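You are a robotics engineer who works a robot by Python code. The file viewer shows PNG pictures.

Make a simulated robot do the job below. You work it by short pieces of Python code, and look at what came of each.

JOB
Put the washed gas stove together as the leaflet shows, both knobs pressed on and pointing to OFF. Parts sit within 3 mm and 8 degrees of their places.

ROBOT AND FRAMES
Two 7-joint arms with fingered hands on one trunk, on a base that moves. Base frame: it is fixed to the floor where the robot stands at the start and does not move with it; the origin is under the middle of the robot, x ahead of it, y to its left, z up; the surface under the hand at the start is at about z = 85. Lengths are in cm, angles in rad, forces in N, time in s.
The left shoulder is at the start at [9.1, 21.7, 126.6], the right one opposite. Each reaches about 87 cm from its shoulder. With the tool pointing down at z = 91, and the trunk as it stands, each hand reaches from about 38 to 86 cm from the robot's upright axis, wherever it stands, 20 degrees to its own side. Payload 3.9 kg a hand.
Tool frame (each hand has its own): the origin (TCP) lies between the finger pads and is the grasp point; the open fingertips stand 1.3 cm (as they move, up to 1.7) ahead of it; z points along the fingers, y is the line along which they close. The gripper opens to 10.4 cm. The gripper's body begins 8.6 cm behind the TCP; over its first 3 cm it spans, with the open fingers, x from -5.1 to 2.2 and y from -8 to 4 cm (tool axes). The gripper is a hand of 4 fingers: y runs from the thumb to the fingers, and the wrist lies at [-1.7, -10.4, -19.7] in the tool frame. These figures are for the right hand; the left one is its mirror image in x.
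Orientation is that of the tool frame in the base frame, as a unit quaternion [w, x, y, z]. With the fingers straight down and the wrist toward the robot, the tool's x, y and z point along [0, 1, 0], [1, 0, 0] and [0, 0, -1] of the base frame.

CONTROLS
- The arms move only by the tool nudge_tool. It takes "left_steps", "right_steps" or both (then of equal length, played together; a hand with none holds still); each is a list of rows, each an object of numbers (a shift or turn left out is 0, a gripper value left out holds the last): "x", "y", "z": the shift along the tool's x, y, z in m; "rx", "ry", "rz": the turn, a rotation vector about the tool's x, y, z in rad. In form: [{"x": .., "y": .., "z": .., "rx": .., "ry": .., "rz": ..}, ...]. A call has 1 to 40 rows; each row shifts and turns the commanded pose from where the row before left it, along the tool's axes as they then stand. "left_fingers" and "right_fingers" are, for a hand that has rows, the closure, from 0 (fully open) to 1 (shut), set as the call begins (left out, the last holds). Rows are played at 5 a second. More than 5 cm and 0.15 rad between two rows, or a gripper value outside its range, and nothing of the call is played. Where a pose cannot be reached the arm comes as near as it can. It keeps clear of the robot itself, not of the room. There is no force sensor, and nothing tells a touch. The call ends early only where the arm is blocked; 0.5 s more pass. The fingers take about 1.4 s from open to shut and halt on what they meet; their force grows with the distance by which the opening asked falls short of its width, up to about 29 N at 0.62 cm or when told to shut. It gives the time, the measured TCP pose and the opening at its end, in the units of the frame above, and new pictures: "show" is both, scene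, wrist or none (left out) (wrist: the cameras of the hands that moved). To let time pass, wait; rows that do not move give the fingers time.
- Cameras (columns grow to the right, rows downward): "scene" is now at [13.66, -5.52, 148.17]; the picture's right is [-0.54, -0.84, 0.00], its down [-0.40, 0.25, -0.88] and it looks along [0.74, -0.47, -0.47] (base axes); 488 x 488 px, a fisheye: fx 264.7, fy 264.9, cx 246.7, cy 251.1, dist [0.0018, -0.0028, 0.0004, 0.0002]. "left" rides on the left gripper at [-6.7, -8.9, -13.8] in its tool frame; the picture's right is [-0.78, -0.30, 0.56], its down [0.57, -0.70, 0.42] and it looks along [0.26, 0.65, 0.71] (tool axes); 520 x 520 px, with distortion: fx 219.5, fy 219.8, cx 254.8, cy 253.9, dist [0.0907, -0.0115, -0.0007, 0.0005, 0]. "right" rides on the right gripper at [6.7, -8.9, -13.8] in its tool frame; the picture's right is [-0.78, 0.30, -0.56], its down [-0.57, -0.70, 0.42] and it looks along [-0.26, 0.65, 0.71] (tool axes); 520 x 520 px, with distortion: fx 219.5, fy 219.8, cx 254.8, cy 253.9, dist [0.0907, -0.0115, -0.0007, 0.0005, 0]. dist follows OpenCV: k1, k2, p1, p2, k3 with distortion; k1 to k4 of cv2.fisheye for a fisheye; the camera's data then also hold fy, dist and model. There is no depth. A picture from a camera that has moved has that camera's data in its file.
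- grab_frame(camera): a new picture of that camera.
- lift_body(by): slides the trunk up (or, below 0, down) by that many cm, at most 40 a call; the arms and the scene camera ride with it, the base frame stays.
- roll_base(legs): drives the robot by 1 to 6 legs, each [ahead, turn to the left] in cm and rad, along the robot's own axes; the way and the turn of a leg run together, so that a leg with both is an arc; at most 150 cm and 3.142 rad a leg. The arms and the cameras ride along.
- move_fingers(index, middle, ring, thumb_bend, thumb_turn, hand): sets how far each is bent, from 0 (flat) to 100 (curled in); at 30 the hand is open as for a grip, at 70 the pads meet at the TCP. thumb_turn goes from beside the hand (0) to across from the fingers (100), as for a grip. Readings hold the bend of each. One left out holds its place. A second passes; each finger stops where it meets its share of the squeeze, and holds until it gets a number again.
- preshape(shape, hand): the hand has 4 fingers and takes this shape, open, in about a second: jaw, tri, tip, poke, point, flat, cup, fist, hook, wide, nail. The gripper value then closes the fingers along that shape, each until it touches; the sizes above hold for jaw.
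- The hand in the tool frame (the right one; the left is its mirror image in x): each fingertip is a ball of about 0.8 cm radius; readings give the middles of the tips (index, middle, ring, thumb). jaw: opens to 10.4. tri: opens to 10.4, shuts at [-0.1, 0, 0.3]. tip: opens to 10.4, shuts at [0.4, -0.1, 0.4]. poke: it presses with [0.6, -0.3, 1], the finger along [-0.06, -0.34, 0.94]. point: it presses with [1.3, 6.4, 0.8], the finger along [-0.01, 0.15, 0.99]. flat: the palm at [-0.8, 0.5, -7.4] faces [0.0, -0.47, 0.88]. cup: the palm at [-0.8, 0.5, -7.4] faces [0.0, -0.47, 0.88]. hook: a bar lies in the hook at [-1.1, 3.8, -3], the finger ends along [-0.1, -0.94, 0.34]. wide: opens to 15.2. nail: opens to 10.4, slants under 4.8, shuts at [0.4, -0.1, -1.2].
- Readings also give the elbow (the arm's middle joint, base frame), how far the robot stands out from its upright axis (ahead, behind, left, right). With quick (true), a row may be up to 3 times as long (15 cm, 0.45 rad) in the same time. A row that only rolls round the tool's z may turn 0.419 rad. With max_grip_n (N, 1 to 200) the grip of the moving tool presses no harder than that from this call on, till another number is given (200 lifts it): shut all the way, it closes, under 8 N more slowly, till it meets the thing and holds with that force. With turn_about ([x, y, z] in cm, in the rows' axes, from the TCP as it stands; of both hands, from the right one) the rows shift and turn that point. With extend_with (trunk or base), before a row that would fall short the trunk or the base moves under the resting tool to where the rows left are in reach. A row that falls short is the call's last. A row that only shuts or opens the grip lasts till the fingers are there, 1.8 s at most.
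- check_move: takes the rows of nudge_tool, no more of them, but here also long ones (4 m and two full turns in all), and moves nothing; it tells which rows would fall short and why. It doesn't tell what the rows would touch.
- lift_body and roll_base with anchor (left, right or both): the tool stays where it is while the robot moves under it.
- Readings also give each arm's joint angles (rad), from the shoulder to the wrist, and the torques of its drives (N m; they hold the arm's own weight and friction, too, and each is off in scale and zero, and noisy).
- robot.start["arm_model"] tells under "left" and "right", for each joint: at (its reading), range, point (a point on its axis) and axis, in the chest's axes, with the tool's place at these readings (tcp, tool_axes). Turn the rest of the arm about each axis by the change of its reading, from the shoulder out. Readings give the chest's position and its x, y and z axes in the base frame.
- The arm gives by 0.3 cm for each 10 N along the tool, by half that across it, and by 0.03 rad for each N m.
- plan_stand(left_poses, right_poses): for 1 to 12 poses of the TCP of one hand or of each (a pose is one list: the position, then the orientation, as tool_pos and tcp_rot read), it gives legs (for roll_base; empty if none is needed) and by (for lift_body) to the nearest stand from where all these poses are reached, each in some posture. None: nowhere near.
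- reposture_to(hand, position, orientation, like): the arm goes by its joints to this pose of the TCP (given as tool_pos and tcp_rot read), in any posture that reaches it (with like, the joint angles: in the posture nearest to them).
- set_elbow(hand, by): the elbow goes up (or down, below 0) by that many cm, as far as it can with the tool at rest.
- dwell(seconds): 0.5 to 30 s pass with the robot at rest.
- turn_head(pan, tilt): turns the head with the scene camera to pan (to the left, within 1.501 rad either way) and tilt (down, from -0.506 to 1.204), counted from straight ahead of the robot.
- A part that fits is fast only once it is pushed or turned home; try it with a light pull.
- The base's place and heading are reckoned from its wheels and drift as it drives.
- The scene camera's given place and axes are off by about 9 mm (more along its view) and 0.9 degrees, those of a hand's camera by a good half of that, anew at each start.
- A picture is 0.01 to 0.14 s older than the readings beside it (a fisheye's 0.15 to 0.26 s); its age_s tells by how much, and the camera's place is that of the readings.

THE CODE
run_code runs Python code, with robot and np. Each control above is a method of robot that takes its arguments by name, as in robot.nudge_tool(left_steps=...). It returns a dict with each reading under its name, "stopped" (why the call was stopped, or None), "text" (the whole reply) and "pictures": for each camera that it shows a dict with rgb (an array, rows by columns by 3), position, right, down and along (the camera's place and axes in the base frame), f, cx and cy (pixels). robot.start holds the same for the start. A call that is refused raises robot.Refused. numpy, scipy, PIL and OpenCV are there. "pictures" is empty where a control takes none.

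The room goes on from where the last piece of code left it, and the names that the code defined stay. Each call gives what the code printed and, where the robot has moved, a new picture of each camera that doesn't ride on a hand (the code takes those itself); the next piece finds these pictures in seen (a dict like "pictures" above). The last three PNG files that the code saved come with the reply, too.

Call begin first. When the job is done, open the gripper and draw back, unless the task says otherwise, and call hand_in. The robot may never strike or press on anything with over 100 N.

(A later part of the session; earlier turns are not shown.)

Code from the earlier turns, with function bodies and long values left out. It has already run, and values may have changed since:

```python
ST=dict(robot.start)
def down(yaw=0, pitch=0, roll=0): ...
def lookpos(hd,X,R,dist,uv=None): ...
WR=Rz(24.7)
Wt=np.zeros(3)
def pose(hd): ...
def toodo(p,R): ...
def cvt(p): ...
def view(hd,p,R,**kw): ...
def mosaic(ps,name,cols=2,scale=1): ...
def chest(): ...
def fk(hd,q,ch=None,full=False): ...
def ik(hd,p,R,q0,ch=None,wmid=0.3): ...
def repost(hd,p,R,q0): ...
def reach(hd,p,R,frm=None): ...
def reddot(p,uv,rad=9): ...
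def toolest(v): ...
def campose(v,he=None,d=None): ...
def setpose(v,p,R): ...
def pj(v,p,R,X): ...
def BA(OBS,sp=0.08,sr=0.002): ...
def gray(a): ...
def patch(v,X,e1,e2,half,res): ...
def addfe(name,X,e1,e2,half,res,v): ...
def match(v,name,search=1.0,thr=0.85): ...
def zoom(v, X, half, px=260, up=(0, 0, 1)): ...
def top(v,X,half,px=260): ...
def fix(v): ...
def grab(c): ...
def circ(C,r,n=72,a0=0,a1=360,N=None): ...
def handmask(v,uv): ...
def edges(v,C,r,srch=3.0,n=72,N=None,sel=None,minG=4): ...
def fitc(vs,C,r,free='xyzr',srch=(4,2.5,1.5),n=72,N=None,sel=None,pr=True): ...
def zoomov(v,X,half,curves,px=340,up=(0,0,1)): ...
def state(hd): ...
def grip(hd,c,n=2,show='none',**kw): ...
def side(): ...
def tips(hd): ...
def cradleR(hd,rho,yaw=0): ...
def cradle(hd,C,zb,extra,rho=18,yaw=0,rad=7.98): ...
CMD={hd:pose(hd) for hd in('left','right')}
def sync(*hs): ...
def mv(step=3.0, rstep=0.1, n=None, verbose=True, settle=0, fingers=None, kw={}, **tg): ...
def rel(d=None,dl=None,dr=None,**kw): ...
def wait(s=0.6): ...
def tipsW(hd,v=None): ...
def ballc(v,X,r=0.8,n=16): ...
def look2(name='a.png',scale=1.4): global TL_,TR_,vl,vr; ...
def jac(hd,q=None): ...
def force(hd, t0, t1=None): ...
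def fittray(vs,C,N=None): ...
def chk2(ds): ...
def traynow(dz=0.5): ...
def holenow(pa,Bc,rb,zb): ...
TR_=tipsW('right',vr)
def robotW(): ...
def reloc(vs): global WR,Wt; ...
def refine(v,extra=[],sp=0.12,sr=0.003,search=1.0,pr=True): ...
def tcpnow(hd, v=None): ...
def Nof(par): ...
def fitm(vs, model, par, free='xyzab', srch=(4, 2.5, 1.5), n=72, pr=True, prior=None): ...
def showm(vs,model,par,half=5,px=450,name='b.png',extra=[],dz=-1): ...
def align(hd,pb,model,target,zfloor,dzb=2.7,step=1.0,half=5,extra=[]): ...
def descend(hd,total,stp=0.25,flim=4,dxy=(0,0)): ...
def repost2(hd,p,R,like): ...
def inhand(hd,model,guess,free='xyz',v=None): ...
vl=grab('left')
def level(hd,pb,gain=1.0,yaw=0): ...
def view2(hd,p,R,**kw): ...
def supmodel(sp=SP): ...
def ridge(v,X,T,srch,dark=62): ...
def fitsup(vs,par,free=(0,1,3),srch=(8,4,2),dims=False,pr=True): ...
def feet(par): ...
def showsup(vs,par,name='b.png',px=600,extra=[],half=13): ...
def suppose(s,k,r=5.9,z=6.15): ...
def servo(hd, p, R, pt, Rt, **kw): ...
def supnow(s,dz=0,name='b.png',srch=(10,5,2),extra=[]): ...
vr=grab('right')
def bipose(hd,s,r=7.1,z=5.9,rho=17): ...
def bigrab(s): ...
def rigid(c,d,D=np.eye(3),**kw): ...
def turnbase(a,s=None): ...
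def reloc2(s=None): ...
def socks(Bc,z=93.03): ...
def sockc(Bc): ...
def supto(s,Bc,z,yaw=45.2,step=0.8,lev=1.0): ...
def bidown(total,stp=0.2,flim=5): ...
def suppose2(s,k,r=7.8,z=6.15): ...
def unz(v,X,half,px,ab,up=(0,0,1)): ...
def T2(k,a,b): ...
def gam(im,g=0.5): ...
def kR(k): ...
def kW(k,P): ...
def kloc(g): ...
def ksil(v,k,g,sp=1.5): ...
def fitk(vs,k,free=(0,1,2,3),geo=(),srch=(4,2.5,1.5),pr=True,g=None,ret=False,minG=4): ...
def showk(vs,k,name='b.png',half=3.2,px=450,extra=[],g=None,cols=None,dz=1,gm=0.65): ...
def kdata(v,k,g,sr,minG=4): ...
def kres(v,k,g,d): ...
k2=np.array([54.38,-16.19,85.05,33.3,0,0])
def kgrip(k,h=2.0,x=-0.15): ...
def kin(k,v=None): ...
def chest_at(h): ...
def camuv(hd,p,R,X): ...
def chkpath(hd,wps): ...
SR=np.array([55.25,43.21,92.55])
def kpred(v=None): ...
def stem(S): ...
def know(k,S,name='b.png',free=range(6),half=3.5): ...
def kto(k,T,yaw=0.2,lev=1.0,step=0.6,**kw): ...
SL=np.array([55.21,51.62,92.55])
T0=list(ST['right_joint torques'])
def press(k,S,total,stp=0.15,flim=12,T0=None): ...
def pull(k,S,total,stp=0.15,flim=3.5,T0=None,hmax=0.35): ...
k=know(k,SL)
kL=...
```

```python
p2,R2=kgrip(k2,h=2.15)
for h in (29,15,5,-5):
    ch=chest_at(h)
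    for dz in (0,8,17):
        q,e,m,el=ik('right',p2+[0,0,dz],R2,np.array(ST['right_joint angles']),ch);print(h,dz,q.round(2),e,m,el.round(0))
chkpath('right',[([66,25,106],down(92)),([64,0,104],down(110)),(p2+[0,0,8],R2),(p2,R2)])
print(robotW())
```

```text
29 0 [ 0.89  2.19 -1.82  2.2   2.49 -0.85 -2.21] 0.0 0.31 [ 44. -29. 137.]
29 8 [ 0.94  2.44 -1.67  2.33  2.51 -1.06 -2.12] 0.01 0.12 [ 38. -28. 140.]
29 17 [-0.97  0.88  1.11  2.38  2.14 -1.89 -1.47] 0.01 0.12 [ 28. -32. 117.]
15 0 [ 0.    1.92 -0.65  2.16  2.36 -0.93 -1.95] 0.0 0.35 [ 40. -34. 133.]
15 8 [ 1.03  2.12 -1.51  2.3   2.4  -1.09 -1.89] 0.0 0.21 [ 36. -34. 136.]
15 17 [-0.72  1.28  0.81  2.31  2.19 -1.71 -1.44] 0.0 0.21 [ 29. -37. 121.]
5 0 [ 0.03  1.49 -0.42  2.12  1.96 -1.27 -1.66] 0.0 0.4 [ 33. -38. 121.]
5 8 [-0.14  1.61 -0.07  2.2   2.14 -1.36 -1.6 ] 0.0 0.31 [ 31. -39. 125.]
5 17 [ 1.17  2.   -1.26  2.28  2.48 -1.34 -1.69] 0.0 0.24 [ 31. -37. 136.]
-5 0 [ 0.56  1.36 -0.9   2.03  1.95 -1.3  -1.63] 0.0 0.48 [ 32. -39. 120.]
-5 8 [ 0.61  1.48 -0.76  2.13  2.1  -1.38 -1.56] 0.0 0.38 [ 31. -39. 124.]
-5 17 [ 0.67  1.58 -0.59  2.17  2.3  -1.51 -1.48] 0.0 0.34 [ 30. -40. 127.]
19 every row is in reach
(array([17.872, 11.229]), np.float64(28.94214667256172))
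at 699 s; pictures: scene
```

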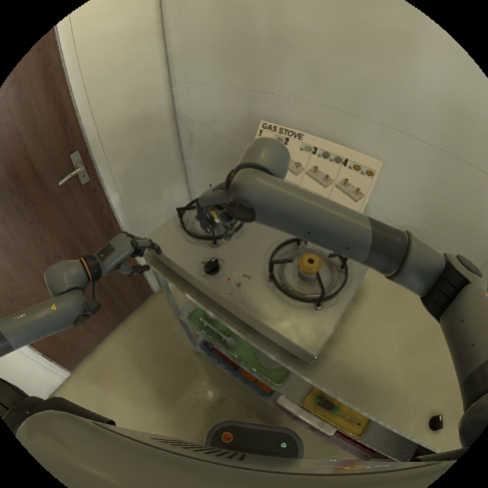

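```python
def elb(hd='right'): return WR@np.array(ST[hd+'_elbow'])+Wt
for p,R in [([60,40,106],down(92)),([66,25,106],down(92)),([66,12,105],down(100)),([64,0,104],down(110)),([59,-9,99],down(118)),(p2+[0,0,6],R2)]:
    ok=mv(right=(p,R),step=4,rstep=0.12);print('    q',ST['right_joint angles'])
    if not ok or elb()[2]<106 or np.linalg.norm(pose('right')[0]-p)>0.8: print('halt');break
mv(right=(None,None),n=1,settle=1,fingers=dict(right=0.66))
look2('a.png');ka=fitk([vr],k2,free=(0,1,3),srch=(6,4,2.5,1.5));showk([vr],ka,'b.png',half=4,px=550,extra=[TR_])
```

```text
right at [ 60.296  39.825 106.06 ] err [ 0.296 -0.175  0.06 ] rot [ 0.33 -0.39 -0.09] w 2.98 elbow [ 64.  -4. 116.] t 700.5
    q [0.977, 0.752, -0.878, 2.087, 1.129, -1.227, 0.281]
  right at [ 66.047  24.99  105.68 ] err [ 0.047 -0.01  -0.32 ] rot [ 0.3  -0.28 -0.2 ] w 2.98 elbow [ 59. -19. 119.] t 702.1
    q [0.649, 1.225, -0.562, 2.3, 1.452, -1.122, -0.01]
  right at [ 66.119  11.632 104.89 ] err [ 0.119 -0.368 -0.11 ] rot [ 0.07 -0.22 -0.06] w 2.98 elbow [ 51. -29. 128.] t 703.6
    q [-0.051, 1.662, 0.091, 2.353, 1.998, -0.967, -0.581]
  right at [ 64.356  -0.282 103.91 ] err [ 0.356 -0.282 -0.09 ] rot [ 0.51 -0.04 -0.06] w 2.98 elbow [ 42. -32. 120.] t 704.9
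    q [-0.583, 1.319, 0.672, 2.311, 2.059, -1.389, -0.983]
  right at [59.223 -9.377 98.83 ] err [ 0.223 -0.377 -0.17 ] rot [ 0.26 -0.   -0.15] w 2.98 elbow [ 33. -33. 117.] t 706.1
    q [-0.836, 1.045, 0.785, 2.349, 1.981, -1.588, -1.33]
  right at [ 54.319 -16.485  92.93 ] err [ 0.065 -0.212 -0.27 ] rot [ 0.11 -0.2   0.06] w 2.98 elbow [ 28. -32. 117.] t 707.2
    q [-1.012, 0.892, 0.752, 2.309, 1.861, -1.646, -1.672]
  right at [ 54.329 -16.458  92.95 ] err [ 0.074 -0.186 -0.25 ] rot [ 0.11 -0.2   0.06] w 3.28 elbow [ 28. -32. 117.] t 708.0
tipsL [48.16  62.075 98.19  44.161 63.243 94.993] tipsR [ 52.204 -14.725  92.558  55.763 -18.405  92.663] gap 79.22
 fing [-0.87, 2.51, 0.36] [-0.01, -2.67, 0.35] [0.85, 2.49, 0.43] [-0.1, -2.54, 0.33]
 tq [5.0, 8.85, 7.67, 4.74, -0.62, 1.06, 0.06] [-2.56, 6.43, 7.18, 2.2, 0.05, -0.17, 0.02]
  knob [ 54.457 -16.032  85.05   33.825] tilt [0. 0.] n [48] med 0.11 inl 0.94 {}
at 708 s; pictures: scene, a.png, b.png
```

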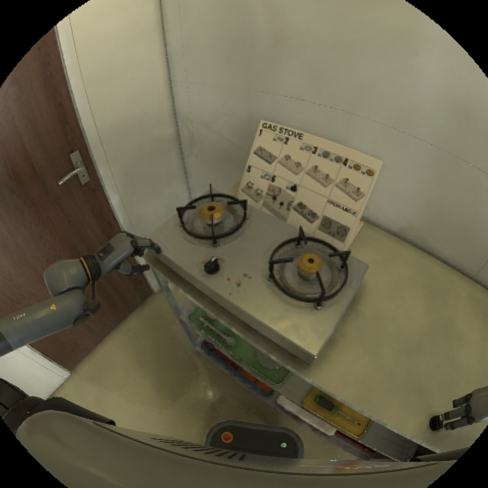

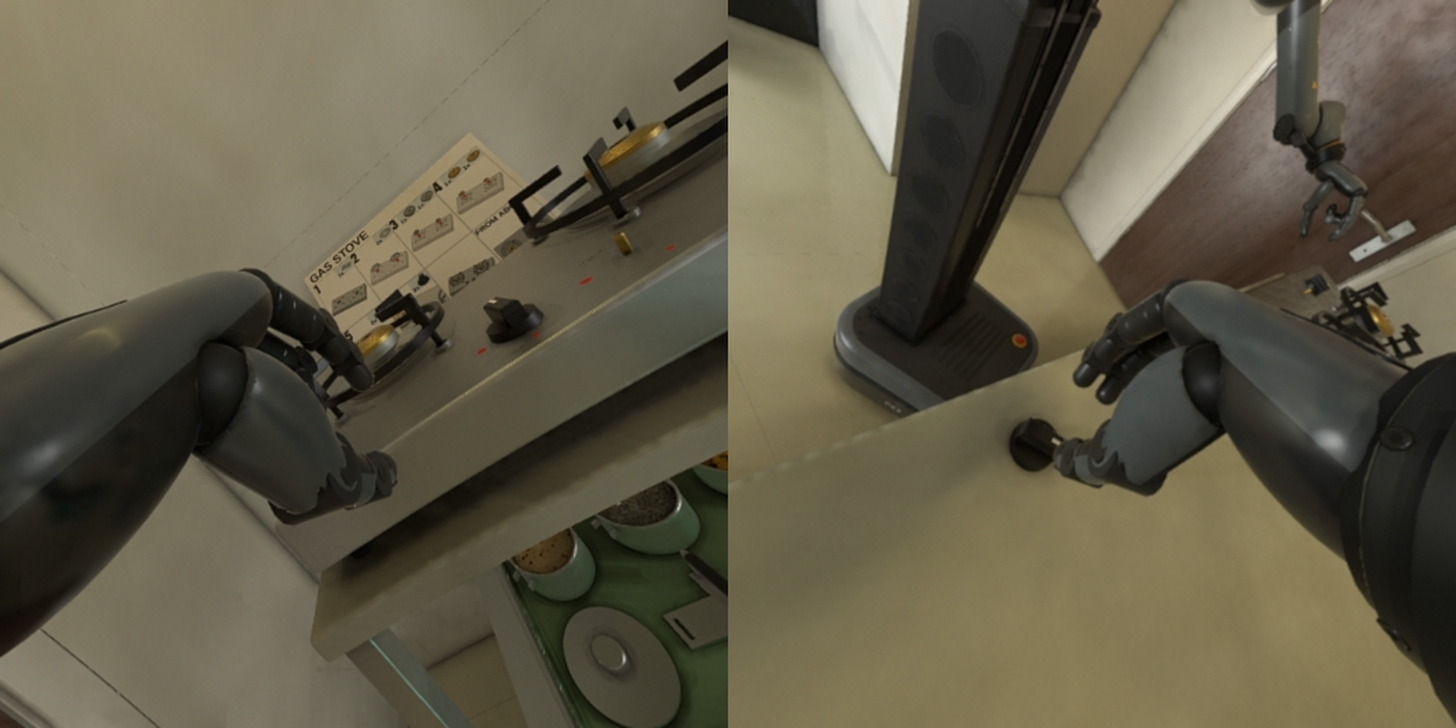

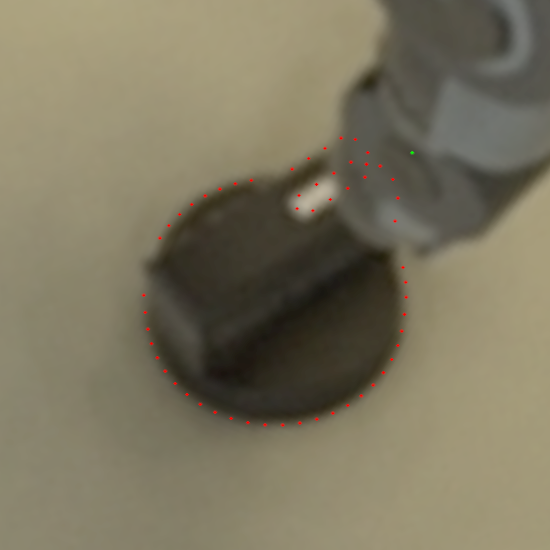

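```python
k2=np.r_[ka[:3],33.5,0,0]
pc,Rc=tcpnow('right',vr);pt,Rt=kgrip(k2,h=2.15,x=-0.1)
servo('right',pc,Rc,pt+[0,0,2.5],Rt,step=1.2,settle=2)
look2(None);ka=fitk([vr],k2,free=(0,1,3));k2[:2]=(k2[:2]+ka[:2])/2
pc,Rc=tcpnow('right',vr);pt,Rt=kgrip(k2,h=2.15,x=-0.1);print(pc,pt)
servo('right',pc,Rc,pt,Rt,step=0.7,settle=2)
look2(None);ka=fitk([vr],k2,free=(0,1,3));ka[3]=33.5
print('tips in knob frame',((TR_-ka[:3])@kR(ka)).round(2));print(ST['right_joint angles'])
showk([vr],ka,'b.png',half=4,px=550,extra=[TR_])
```

```text
right at [ 54.37  -16.142  89.82 ] err [ 0.024 -0.12  -0.089] rot [-0.02 -0.27 -0.09] w 3.28 elbow [ 28. -31. 115.] t 709.1
tipsL [48.173 62.07  98.189 44.174 63.238 94.993] tipsR [ 52.263 -14.449  89.358  55.821 -18.128  89.472] gap 78.94
 fing [-0.87, 2.51, 0.36] [-0.01, -2.67, 0.35] [0.85, 2.49, 0.43] [-0.1, -2.54, 0.33]
 tq [5.54, 9.36, 7.09, 4.64, -0.57, 1.16, 0.03] [-2.9, 6.01, 7.38, 3.07, 0.08, -0.15, 0.03]
  knob [ 54.481 -16.035  85.05   33.066] tilt [0. 0.] n [56] med 0.11 inl 0.93 {}
[ 54.341 -16.061  89.795] [ 54.386 -16.089  87.2  ]
  right at [ 54.523 -16.258  87.22 ] err [ 0.132 -0.209 -0.094] rot [ 0.04 -0.43 -0.24] w 3.28 elbow [ 28. -31. 115.] t 710.4
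tipsL [48.167 62.072 98.189 44.168 63.241 94.993] tipsR [ 52.4   -14.51   86.841  55.96  -18.188  86.951] gap 79.01
 fing [-0.87, 2.51, 0.36] [-0.01, -2.67, 0.35] [0.85, 2.49, 0.43] [-0.1, -2.54, 0.33]
 tq [4.9, 9.15, 7.05, 4.29, -0.56, 1.0, 0.02] [-2.63, 6.24, 6.95, 3.41, 0.02, -0.17, 0.07]
  knob [ 54.471 -15.967  85.05   32.027] tilt [0. 0.] n [47] med 0.18 inl 0.85 {}
tips in knob frame [[-0.92  2.36  1.79]
 [ 0.96  2.35  1.81]
 [ 2.91 -0.78  7.65]
 [ 0.02 -2.67  1.9 ]]
[-0.918, 0.846, 0.559, 2.225, 1.702, -1.6, -1.73]
at 710 s; pictures: scene, b.png
```

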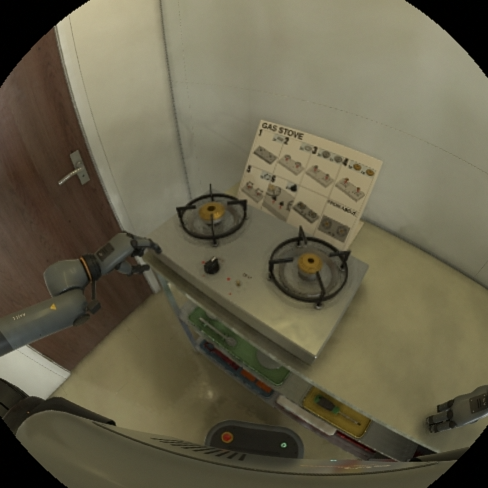

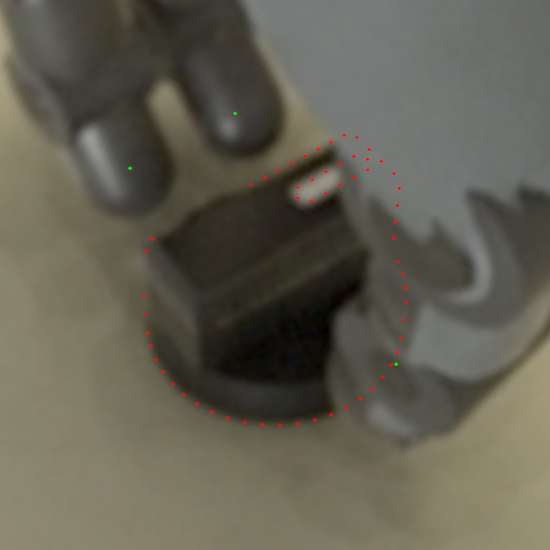

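```python
rel(dr=kR(ka)@np.array([0,0.12,-0.05]),n=1,settle=1)
grip('right',0.82,n=2);grip('right',1.0,n=4,max_grip_n=8);wait(0.5)
grip('right',1.0,n=3,max_grip_n=18);wait(0.5);state('right')
look2(None);kb=fitk([vr],ka,free=(0,1,3));kb[3]=33.5;print('tips in knob frame',((TR_-kb[:3])@kR(kb)).round(2));KIN=kin(kb);print(KIN)
im0=showk([vr],kb,None,half=4,px=500,extra=[TR_])
rel(dr=[0,0,3],step=0.6,settle=2);look2(None)
kc=kpred();kd=fitk([vr],kc,free=(0,1,3));print(kc)
mosaic(im0+showk([vr],kc,None,half=4,px=500,extra=[TR_]),'b.png')
```

```text
right at [ 54.59  -16.117  87.01 ] err [ 0.265 -0.168 -0.254] rot [ 0.04 -0.43 -0.36] w 3.28 elbow [ 28. -31. 115.] t 710.9
right [ 54.586 -16.108  87.02 ] yaw 123.4 z [ 0.003 -0.001 -1.   ] w 0.78 bend [67.0, 67.0, 100.0, 67.0, 100.0] 
  tips [[0.8, 1.26, 0.45], [-1.06, 1.21, 0.3], [-2.94, -0.35, -6.43], [-0.04, -1.32, 0.31]] 
  q [-0.92, 0.846, 0.555, 2.227, 1.698, -1.599, -1.728] elbow [ 27.961 -31.251 114.34 ] chest z 124.48
tipsL [48.169 62.079 98.19  44.171 63.247 94.993] tipsR [ 53.13  -15.467  86.612  55.248 -17.162  86.756] gap 78.98
 fing [-0.87, 2.51, 0.36] [-0.01, -2.67, 0.35] [0.8, 1.26, 0.45] [-0.04, -1.32, 0.31]
 tq [5.13, 8.77, 7.17, 4.97, -0.56, 1.06, 0.12] [-2.2, 6.67, 7.12, 3.15, 0.05, -0.2, 0.03]
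  knob [ 54.641 -16.116  85.05   28.161] tilt [0. 0.] n [45] med 0.15 inl 0.82 {}
tips in knob frame [[-0.9   1.37  1.56]
 [ 0.96  1.32  1.71]
 [ 2.83 -0.24  8.45]
 [-0.07 -1.21  1.71]]
(array([-0.106, -0.11 ,  2.014]), array([[-1.   ,  0.003, -0.001],
       [ 0.003,  1.   , -0.001],
       [ 0.001, -0.002, -1.   ]]))
  right at [ 54.434 -15.969  90.14 ] err [ 0.109 -0.02  -0.124] rot [ 0.29 -0.17 -0.24] w 0.78 elbow [ 28. -31. 115.] t 717.3
tipsL [48.163 62.081 98.195 44.164 63.25  94.998] tipsR [ 53.078 -15.357  89.804  55.197 -17.052  89.932] gap 78.87
 fing [-0.87, 2.51, 0.36] [-0.01, -2.67, 0.35] [0.8, 1.26, 0.45] [-0.04, -1.32, 0.31]
 tq [4.71, 9.57, 6.9, 5.33, -0.58, 1.01, 0.04] [-1.87, 7.1, 7.15, 2.55, 0.13, -0.25, 0.04]
  knob [ 54.586 -15.992  88.235  22.408] tilt [0.4 0.2] n [48] med 0.12 inl 0.85 {}
[ 54.585 -15.995  88.235  33.523   0.006   0.003]
at 717 s; pictures: scene, b.png
```

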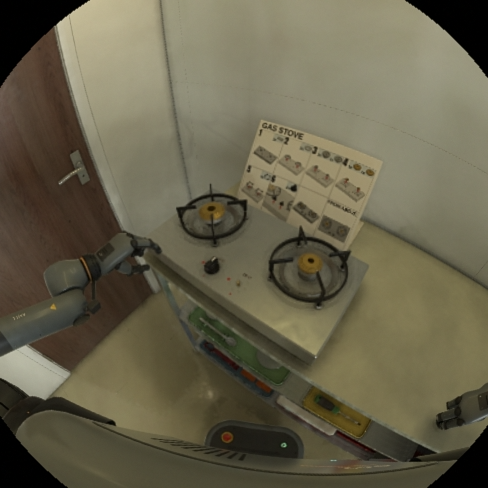

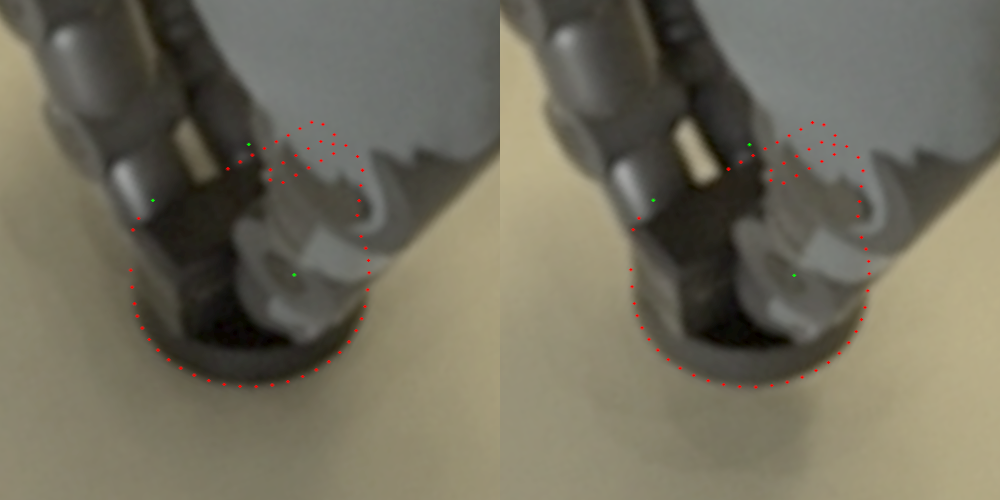

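```python
wps=[([55,-15,94],R2),([59,-9,99],down(118)),([64,0,104],down(110)),([66,12,105],down(100)),([66,25,106],down(92)),([58,40,106],down(90)),([55.2,43.3,104],down(90)),([55.2,43.3,99.2],down(90))]
if chkpath('right',wps):
    for p,R in wps:
        ok=mv(right=(p,R),step=3,rstep=0.1)
        if not ok or elb()[2]<106 or np.linalg.norm(pose('right')[0]-p)>0.9: print('halt',ST['right_joint angles']);break
Lw2=(np.array([45.5,57.5,97.]),down(-5,38))
if reach('left',*Lw2): mv(left=Lw2,settle=2)
look2('a.png');refine(vl);refine(vr)
k=kpred();print(k);k=fitk([vl,vr],k,free=range(6))
showk([vl,vr],k,'b.png',half=4.5,px=700,extra=[stem(SR)],dz=-1)
```

```text
18 every row is in reach
  right at [ 55.012 -15.218  93.92 ] err [ 0.012 -0.218 -0.08 ] rot [0.36 0.07 0.06] w 0.78 elbow [ 28. -32. 115.] t 718.3
  right at [58.937 -9.091 98.97 ] err [-0.063 -0.091 -0.03 ] rot [ 0.31 -0.1   0.08] w 0.79 elbow [ 34. -32. 115.] t 719.5
  right at [ 63.971  -0.14  103.86 ] err [-0.029 -0.14  -0.14 ] rot [ 0.36  0.02 -0.06] w 0.78 elbow [ 42. -32. 117.] t 721.3
  right at [ 66.195  11.799 104.85 ] err [ 0.195 -0.201 -0.15 ] rot [-0.14  0.08 -0.06] w 0.64 elbow [ 51. -28. 123.] t 722.9
  right at [ 65.893  24.776 106.09 ] err [-0.107 -0.224  0.09 ] rot [ 0.03 -0.11  0.16] w 0.64 elbow [ 59. -19. 118.] t 724.4
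  right at [ 58.177  39.905 105.71 ] err [ 0.177 -0.095 -0.29 ] rot [-0.06 -0.25 -0.2 ] w 0.65 elbow [ 64.  -4. 115.] t 726.2
  right at [ 55.204  43.081 103.84 ] err [ 0.004 -0.219 -0.16 ] rot [ 0.07 -0.34 -0.2 ] w 0.65 elbow [ 63.  -1. 114.] t 727.2
  right at [55.262 43.241 99.17 ] err [ 0.062 -0.059 -0.03 ] rot [ 0.07 -0.34 -0.2 ] w 0.65 elbow [ 62.  -2. 112.] t 728.6
  left at [45.437 57.595 96.9  ] err [-0.063  0.095 -0.1  ] rot [-0.18 -0.14  0.42] w 3.68 elbow [ -7.  54. 117.] t 729.6
tipsL [47.654 56.473 98.163 43.653 57.648 94.971] tipsR [54.53  44.43  98.784 55.351 42.018 98.88 ] gap 13.84
 fing [-0.87, 2.51, 0.36] [-0.01, -2.67, 0.35] [0.79, 1.19, 0.4] [-0.04, -1.22, 0.31]
 tq [3.53, 8.09, 6.27, 6.45, -0.66, 1.12, 0.14] [12.89, 1.86, 9.01, 3.41, -1.03, 0.49, 0.07]
  refine left 13 med 0.09 max 0.40 [-0.055 -0.104  0.083  0.009 -0.002  0.024]
  refine right 4 med 0.23 max 0.36 [-0.057  0.022  0.07   0.103 -0.025  0.127]
[55.359 43.194 97.265  0.139  0.003 -0.005]
  knob [55.483 43.223 97.169  0.361] tilt [-3.3 -8.3] n [36, 39] med 0.26 inl 0.65 {}
at 730 s; pictures: scene, a.png, b.png
```

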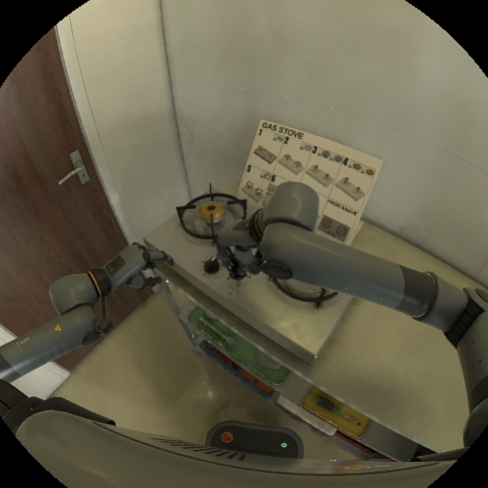

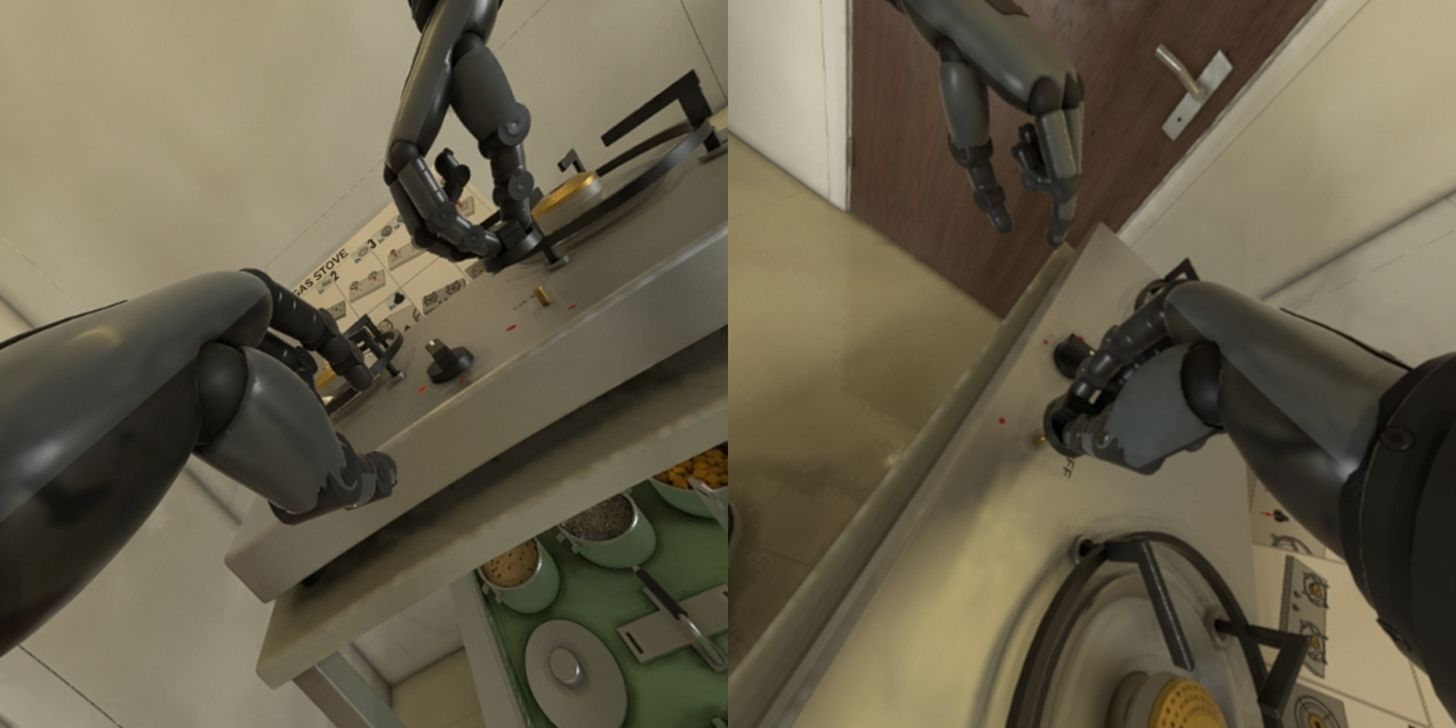

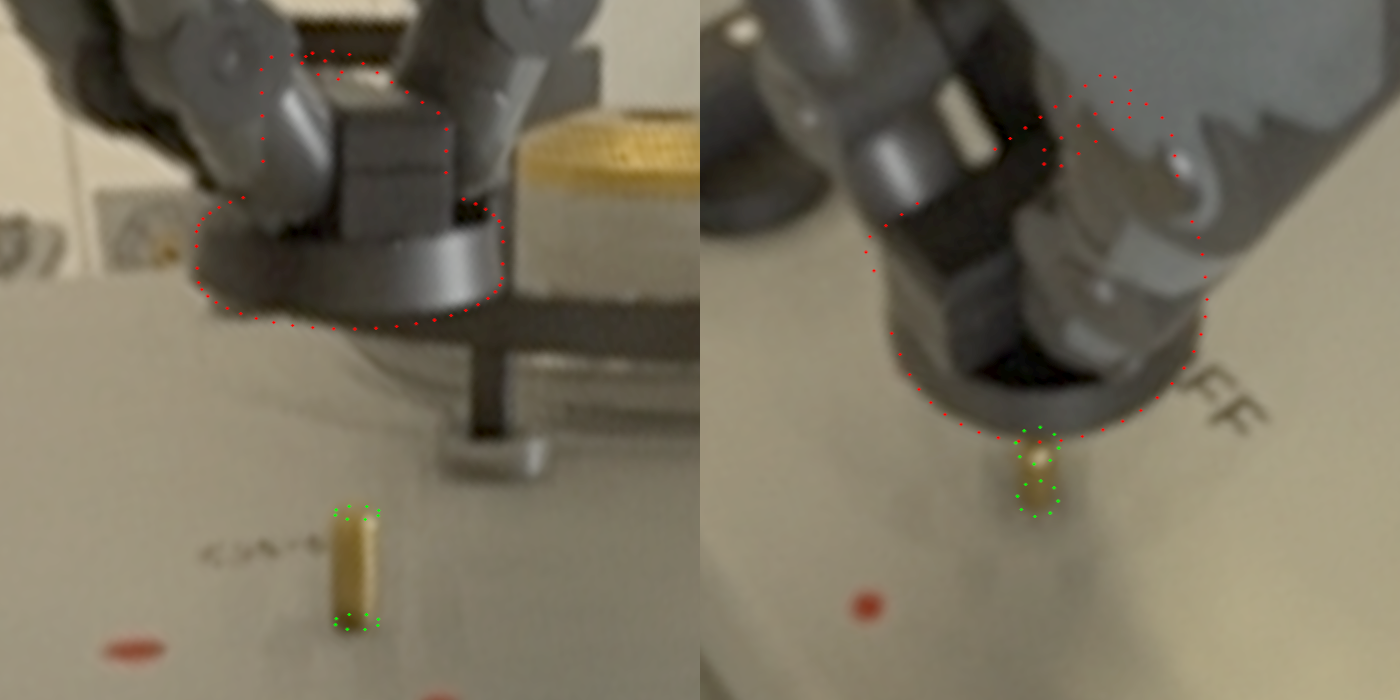

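```python
SR=np.array([55.25,43.235,92.55])
k=np.array([55.40,43.21,97.22,0.2,0,0])
k=kto(k,SR+[0,0,2.05],lev=0);k=know(k,SR)
```

```text
right at [55.162 43.195 96.58 ] err [ 0.112 -0.13  -0.   ] rot [-0.06 -0.25 -0.2 ] w 0.65 elbow [ 62.  -2. 111.] t 731.1
tipsL [47.619 56.436 98.199 43.624 57.615 95.002] tipsR [54.349 44.429 96.153 55.171 42.016 96.248] gap 13.80
 fing [-0.87, 2.51, 0.36] [-0.01, -2.67, 0.35] [0.79, 1.19, 0.4] [-0.04, -1.22, 0.31]
 tq [3.56, 7.22, 6.52, 6.26, -0.72, 1.17, 0.07] [12.85, 1.66, 8.7, 3.87, -1.0, 0.58, 0.05]
  knob [55.225 43.176 94.507  0.82 ] tilt [-0.5 -2.2] n [48, 38] med 0.18 inl 0.78 {}
  knob - stem [-0.03 -0.06  1.96]
at 731 s; pictures: scene, b.png
```

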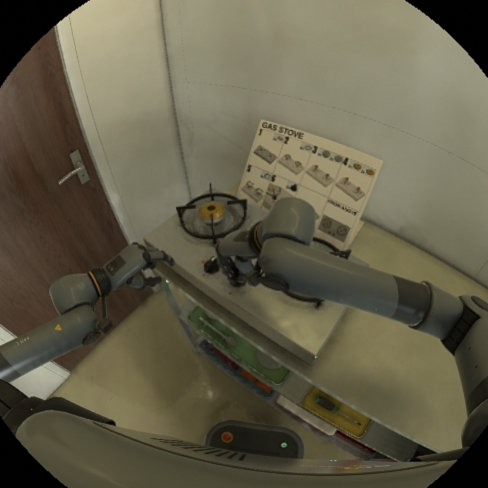

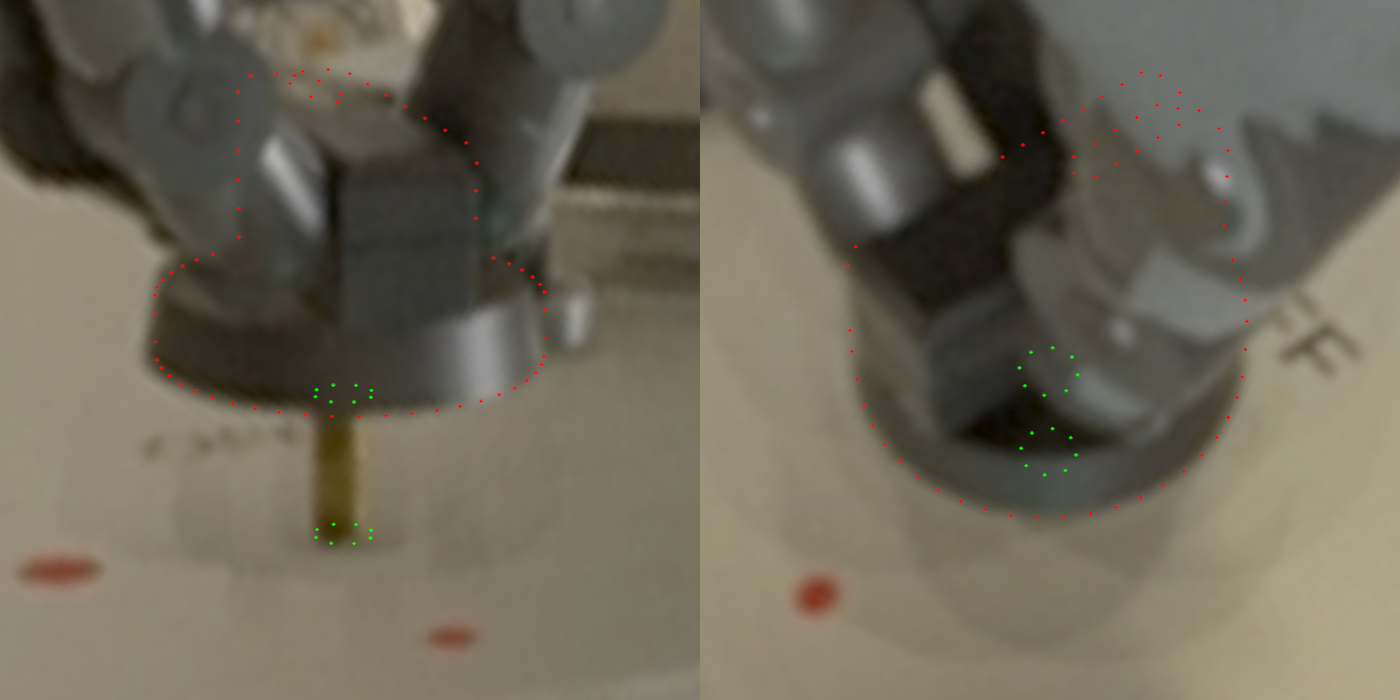

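```python
T0=list(ST['right_joint torques'])
d=descend('right',1.05,stp=0.15,flim=6)
k[2]-=d;k=know(k,SR)
```

```text
down 0.15 meas 0.10 F [-0.   1.5 -0.9] w 0.61
  down 0.30 meas 0.34 F [-0.3  1.4 -0.8] w 0.61
  down 0.45 meas 0.51 F [-0.1  1.5 -0.9] w 0.62
  down 0.60 meas 0.51 F [-0.2  0.1  0.2] w 0.62
  down 0.75 meas 0.70 F [-0.2  1.4 -0.8] w 0.62
  down 0.90 meas 0.79 F [-0.   0.3 -0.2] w 0.62
  down 1.05 meas 0.90 F [-0. -1.  0.] w 0.62
tipsL [47.615 56.446 98.199 43.619 57.624 95.002] tipsR [54.435 44.357 95.296 55.256 41.944 95.387] gap 13.88
 fing [-0.87, 2.51, 0.36] [-0.01, -2.67, 0.35] [0.79, 1.19, 0.4] [-0.04, -1.22, 0.31]
 tq [3.42, 7.3, 6.06, 6.93, -0.72, 1.1, 0.1] [12.86, 1.62, 8.46, 3.73, -0.94, 0.33, 0.02]
  knob [55.237 43.154 93.485 -1.014] tilt [1.1 1.7] n [49, 37] med 0.21 inl 0.81 {}
  knob - stem [-0.01 -0.08  0.93]
at 735 s; pictures: scene, b.png
```

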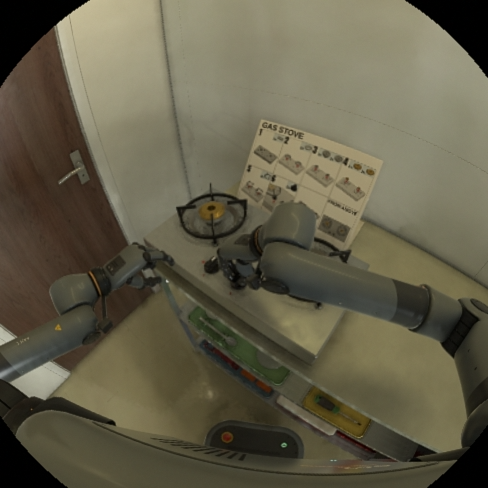

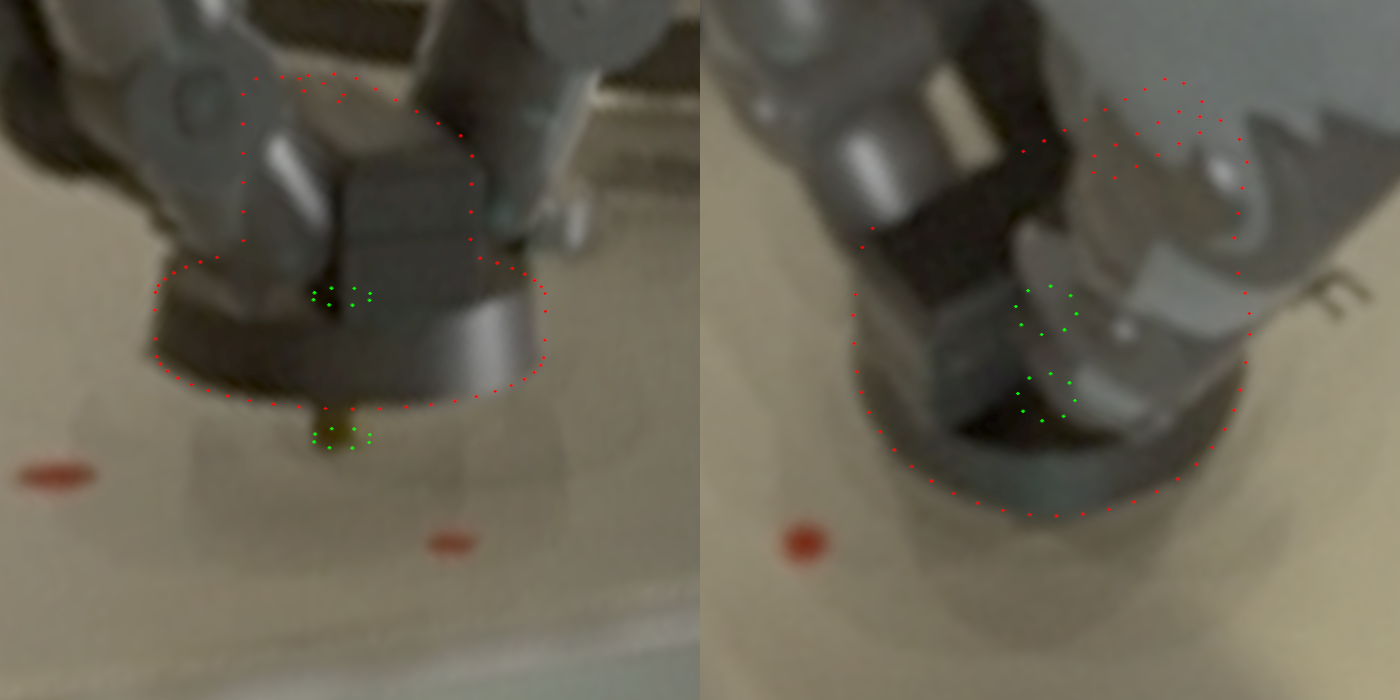

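```python
rel(dr=[0,0.05,0],n=1,verbose=False)
k=press(k,SR,2.4,stp=0.2,flim=17,T0=T0);wait(0.5);print(force('right',T0));k=know(k,SR,name=None)
k=pull(k,SR,2.4,stp=0.2,T0=T0);k=know(k,SR)
```

```text
cmd 95.33 tcp 95.35 knob h 0.83 F [-0.2  1.3 -1.1] tips [0.79, 1.19, 0.4] [-1.12, 1.18, 0.43] [-0.04, -1.22, 0.31]
  cmd 95.13 tcp 95.24 knob h 0.50 F [-0.1  1.4 -0.8] tips [0.79, 1.19, 0.4] [-1.12, 1.18, 0.43] [-0.08, -1.23, 0.33]
  cmd 94.93 tcp 94.96 knob h 0.23 F [ 0.4 -0.1 -1.2] tips [0.79, 1.19, 0.4] [-1.12, 1.18, 0.43] [-0.08, -1.23, 0.33]
  cmd 94.73 tcp 94.94 knob h 0.18 F [ 0.  -2.2 -1.5] tips [0.79, 1.19, 0.4] [-1.12, 1.18, 0.43] [-0.08, -1.23, 0.33]
  cmd 94.53 tcp 94.61 knob h -0.13 F [ 0.   1.7 -2.1] tips [0.79, 1.19, 0.4] [-1.12, 1.18, 0.43] [-0.08, -1.23, 0.33]
  cmd 94.33 tcp 94.66 knob h -0.12 F [-1.8 -2.1 -4.1] tips [0.79, 1.19, 0.4] [-1.12, 1.18, 0.43] [-0.08, -1.23, 0.33]
  cmd 94.13 tcp 94.63 knob h -0.08 F [-2.7  1.3 -9.5] tips [0.79, 1.19, 0.4] [-1.12, 1.18, 0.43] [-0.08, -1.23, 0.33]
  cmd 93.93 tcp 94.63 knob h -0.08 F [ -3.1   1.5 -12.4] tips [0.79, 1.19, 0.4] [-1.12, 1.18, 0.43] [-0.08, -1.23, 0.33]
  cmd 93.73 tcp 94.62 knob h -0.08 F [ -3.5   2.1 -15.5] tips [0.79, 1.19, 0.4] [-1.12, 1.18, 0.43] [-0.03, -1.26, 0.23]
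  cmd 93.53 tcp 94.62 knob h -0.08 F [ -3.2   3.2 -19.2] tips [0.79, 1.19, 0.4] [-1.12, 1.18, 0.43] [-0.03, -1.26, 0.23]
[ -2.9   3.4 -18.9]
tipsL [47.53  56.309 98.347 43.533 57.49  95.153] tipsR [54.441 44.44  94.248 55.332 42.086 94.323] gap 13.64
 fing [-0.87, 2.51, 0.36] [-0.01, -2.67, 0.35] [0.79, 1.19, 0.4] [-0.11, -1.16, 0.32]
 tq [3.35, 7.07, 6.37, 6.82, -0.78, 1.11, 0.07] [6.28, 1.0, 0.54, 0.5, 0.84, -0.6, -0.09]
  knob [55.239 43.267 92.493 -1.512] tilt [2.  1.2] n [55, 36] med 0.18 inl 0.80 {}
  knob - stem [-0.01  0.03 -0.06]
  cmd 93.73 tcp 94.61 knob h -0.07 F [ -1.7   4.1 -16. ] tips [0.79, 1.19, 0.4] [-1.12, 1.18, 0.43] [-0.1, -1.28, 0.35]
  cmd 93.93 tcp 94.61 knob h -0.06 F [ -0.6   2.4 -12.4] tips [0.79, 1.19, 0.4] [-1.12, 1.18, 0.43] [-0.04, -1.21, 0.39]
  cmd 94.13 tcp 94.62 knob h -0.05 F [-0.7 -1.2 -7. ] tips [0.79, 1.19, 0.4] [-1.12, 1.18, 0.43] [-0.04, -1.21, 0.39]
  cmd 94.33 tcp 94.62 knob h -0.05 F [ 0.3  3.6 -8. ] tips [0.79, 1.19, 0.4] [-1.12, 1.18, 0.43] [-0.04, -1.21, 0.39]
  cmd 94.53 tcp 94.63 knob h -0.05 F [ 0.1  0.3 -4. ] tips [0.79, 1.19, 0.4] [-1.12, 1.18, 0.43] [-0.04, -1.21, 0.39]
  cmd 94.73 tcp 94.64 knob h -0.06 F [ 0.9 -1.1 -0.6] tips [0.79, 1.19, 0.4] [-1.12, 1.18, 0.43] [-0.04, -1.21, 0.39]
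  cmd 94.93 tcp 94.67 knob h -0.05 F [ 0.4 -0.5  3.4] tips [0.79, 1.19, 0.4] [-1.12, 1.18, 0.43] [-0.04, -1.21, 0.39]
  cmd 95.13 tcp 95.12 knob h -0.09 F [-0.4 -0.8  0.2] tips [0.79, 1.19, 0.4] [-1.11, 1.3, 0.34] [-0.04, -1.21, 0.39]
  cmd 95.33 tcp 95.32 knob h -0.12 F [-0.3 -0.6  0.7] tips [0.79, 1.19, 0.4] [-1.11, 1.3, 0.34] [-0.04, -1.21, 0.39]
  cmd 95.53 tcp 95.53 knob h -0.04 F [-0.6 -1.6  1.3] tips [0.79, 1.19, 0.4] [-1.11, 1.3, 0.34] [-0.04, -1.21, 0.39]
  cmd 95.73 tcp 95.77 knob h -0.05 F [-0.2 -0.6  0.6] tips [0.79, 1.19, 0.4] [-1.11, 1.3, 0.34] [-0.04, -1.21, 0.39]
  cmd 95.93 tcp 95.78 knob h -0.14 F [-0.9 -1.7  1.4] tips [0.79, 1.19, 0.4] [-1.11, 1.3, 0.34] [-0.04, -1.21, 0.39]
tipsL [47.694 56.517 98.197 43.695 57.685 95.   ] tipsR [54.336 44.364 95.437 55.157 41.962 95.448] gap 13.94
 fing [-0.87, 2.51, 0.36] [-0.01, -2.67, 0.35] [0.79, 1.19, 0.4] [-0.04, -1.21, 0.39]
 tq [3.55, 7.63, 6.28, 6.42, -0.81, 1.15, 0.08] [13.38, 1.47, 8.66, 4.27, -0.77, 0.47, 0.09]
  knob [55.51  43.452 92.436  2.273] tilt [ 5.4 -9.2] n [24, 15] med 0.39 inl 0.56 {}
  knob - stem [ 0.26  0.22 -0.11]
at 748 s; pictures: scene, b.png
```

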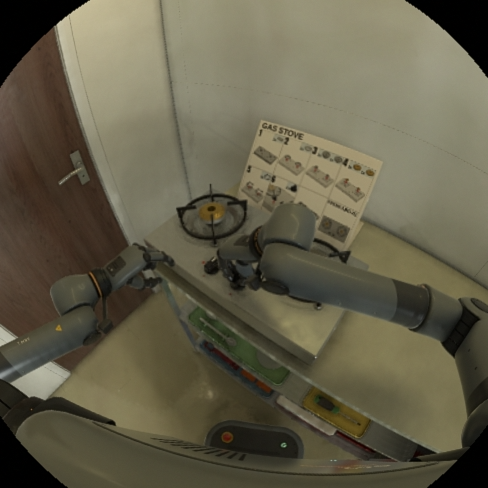

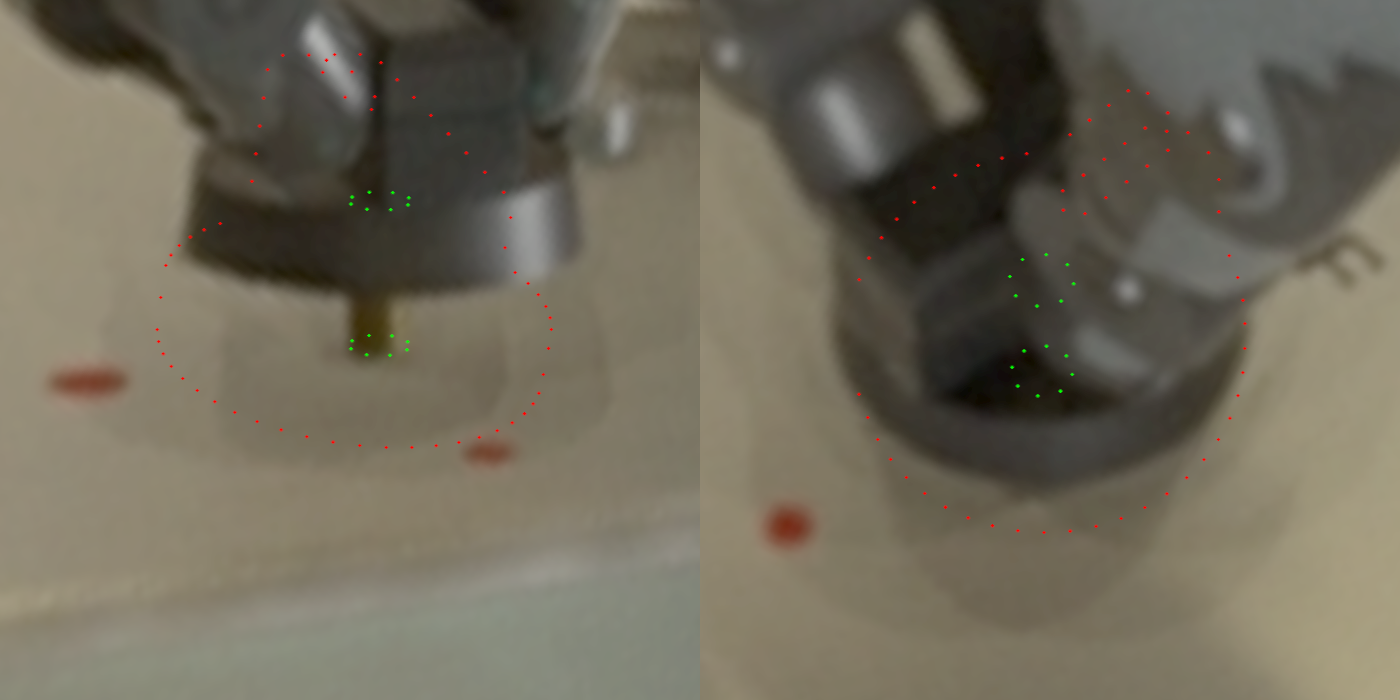

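```python
k=np.r_[SR+[0,0,1.15],0,0,0];k=know(k,SR,name=None)
def press2(k,S,total,stp=0.2,flim=17,T0=None):
    done=0;z0=pose('right')[0][2];h0=k[2]
    while done<total-1e-6:
        done+=stp;rel(dr=[0,0,-stp],n=1,settle=1,verbose=False);F=force('right',T0)
        v=grab('left');refine(v,pr=False);k=k.copy();k[2]=max(S[2],h0+pose('right')[0][2]-z0);k=fitk([v],k,free=(2,),srch=(3,1.5),pr=False)
        print('  cmd %.2f tcp %.2f knob h %.2f'%(CMD['right'][0][2],pose('right')[0][2],k[2]-S[2]),'F',F)
        if F[2]<-flim: break
    return k
k[4:]=0
k=press2(k,SR,2.8,T0=T0);wait(0.5);print(force('right',T0));k=know(np.r_[SR,0,0,0],SR,name=None)
zc=CMD['right'][0][2]
rel(dr=[0,0,94.6-zc],step=0.3,settle=2);print(force('right',T0))
k=pull(k,SR,0.32,stp=0.08,flim=2.0,T0=T0);k=know(k,SR)
```

```text
tipsL [47.694 56.517 98.197 43.695 57.685 95.   ] tipsR [54.336 44.364 95.437 55.157 41.962 95.448] gap 13.94
 fing [-0.87, 2.51, 0.36] [-0.01, -2.67, 0.35] [0.79, 1.19, 0.4] [-0.04, -1.21, 0.39]
 tq [3.55, 7.63, 6.28, 6.42, -0.81, 1.15, 0.08] [13.38, 1.47, 8.66, 4.27, -0.77, 0.47, 0.09]
  knob [55.162 43.227 93.603 -0.03 ] tilt [2.2 4.4] n [48, 37] med 0.21 inl 0.71 {}
  knob - stem [-0.09 -0.01  1.05]
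  cmd 95.73 tcp 95.83 knob h 1.22 F [-0.5  1.5 -1.6]
  cmd 95.53 tcp 95.48 knob h 0.86 F [-0.3  1.5 -1.1]
  cmd 95.33 tcp 95.37 knob h 0.67 F [-0.2  1.5 -1.1]
  cmd 95.13 tcp 95.06 knob h 0.45 F [-0.3  1.4 -0.8]
  cmd 94.93 tcp 94.92 knob h 0.25 F [-0.2  1.1 -0.5]
  cmd 94.73 tcp 94.68 knob h 0.09 F [-0.5  0.7 -0.3]
  cmd 94.53 tcp 94.73 knob h -0.04 F [-0.6 -0.1 -1.3]
  cmd 94.33 tcp 94.77 knob h -0.01 F [-0.4  2.9 -7. ]
  cmd 94.13 tcp 94.76 knob h -0.04 F [-1.3  1.7 -9. ]
  cmd 93.93 tcp 94.76 knob h -0.04 F [ -1.5   2.7 -12.5]
  cmd 93.73 tcp 94.76 knob h -0.03 F [ -0.6   2.2 -15.8]
  cmd 93.53 tcp 94.76 knob h -0.04 F [ -1.    3.  -17.8]
[ -0.9   2.8 -17.4]
tipsL [47.531 56.362 98.31  43.538 57.541 95.111] tipsR [54.33  44.344 94.268 55.154 41.942 94.276] gap 13.81
 fing [-0.87, 2.51, 0.36] [-0.01, -2.67, 0.35] [0.79, 1.19, 0.4] [-0.04, -1.21, 0.39]
 tq [3.47, 7.89, 5.83, 6.08, -0.76, 1.09, 0.07] [6.69, 2.18, 1.6, 0.23, 0.38, -0.67, -0.12]
  knob [55.252 43.199 92.486 -0.219] tilt [-0.3 -0. ] n [54, 41] med 0.21 inl 0.84 {}
  knob - stem [ 0.   -0.04 -0.06]
  right at [55.105 43.08  94.72 ] err [ 0.055 -0.295  0.12 ] rot [ 0.14 -0.09 -0.2 ] w 0.79 elbow [ 61.  -2. 111.] t 756.5
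[-1.9  0.1 -2.6]
  cmd 94.68 tcp 94.73 knob h -0.01 F [-1.  -0.2  1. ] tips [0.79, 1.19, 0.4] [-1.03, 1.14, 0.49] [-0.04, -1.21, 0.39]
  cmd 94.76 tcp 94.74 knob h -0.02 F [-0.5  0.1  1.4] tips [0.79, 1.19, 0.4] [-1.05, 1.3, 0.45] [-0.04, -1.21, 0.39]
  cmd 94.84 tcp 94.74 knob h 0.00 F [-0.4  0.3  1.8] tips [0.79, 1.19, 0.4] [-1.01, 1.14, 0.43] [-0.04, -1.21, 0.39]
  cmd 94.92 tcp 94.76 knob h -0.02 F [-0.1  0.5  3.9] tips [0.79, 1.19, 0.4] [-1.01, 1.14, 0.43] [-0.04, -1.21, 0.39]
tipsL [47.688 56.416 98.268 43.689 57.595 95.076] tipsR [54.337 44.378 94.37  55.164 41.977 94.382] gap 13.83
 fing [-0.87, 2.51, 0.36] [-0.01, -2.67, 0.35] [0.79, 1.19, 0.4] [-0.04, -1.21, 0.39]
 tq [3.57, 7.64, 6.17, 6.6, -0.72, 1.1, 0.1] [14.63, 0.34, 10.39, 4.64, -1.39, 0.92, 0.06]
  knob [55.259 43.273 92.512  5.249] tilt [ 3.3 -0.4] n [55, 45] med 0.27 inl 0.71 {}
  knob - stem [ 0.01  0.04 -0.04]
at 759 s; pictures: scene, b.png
```

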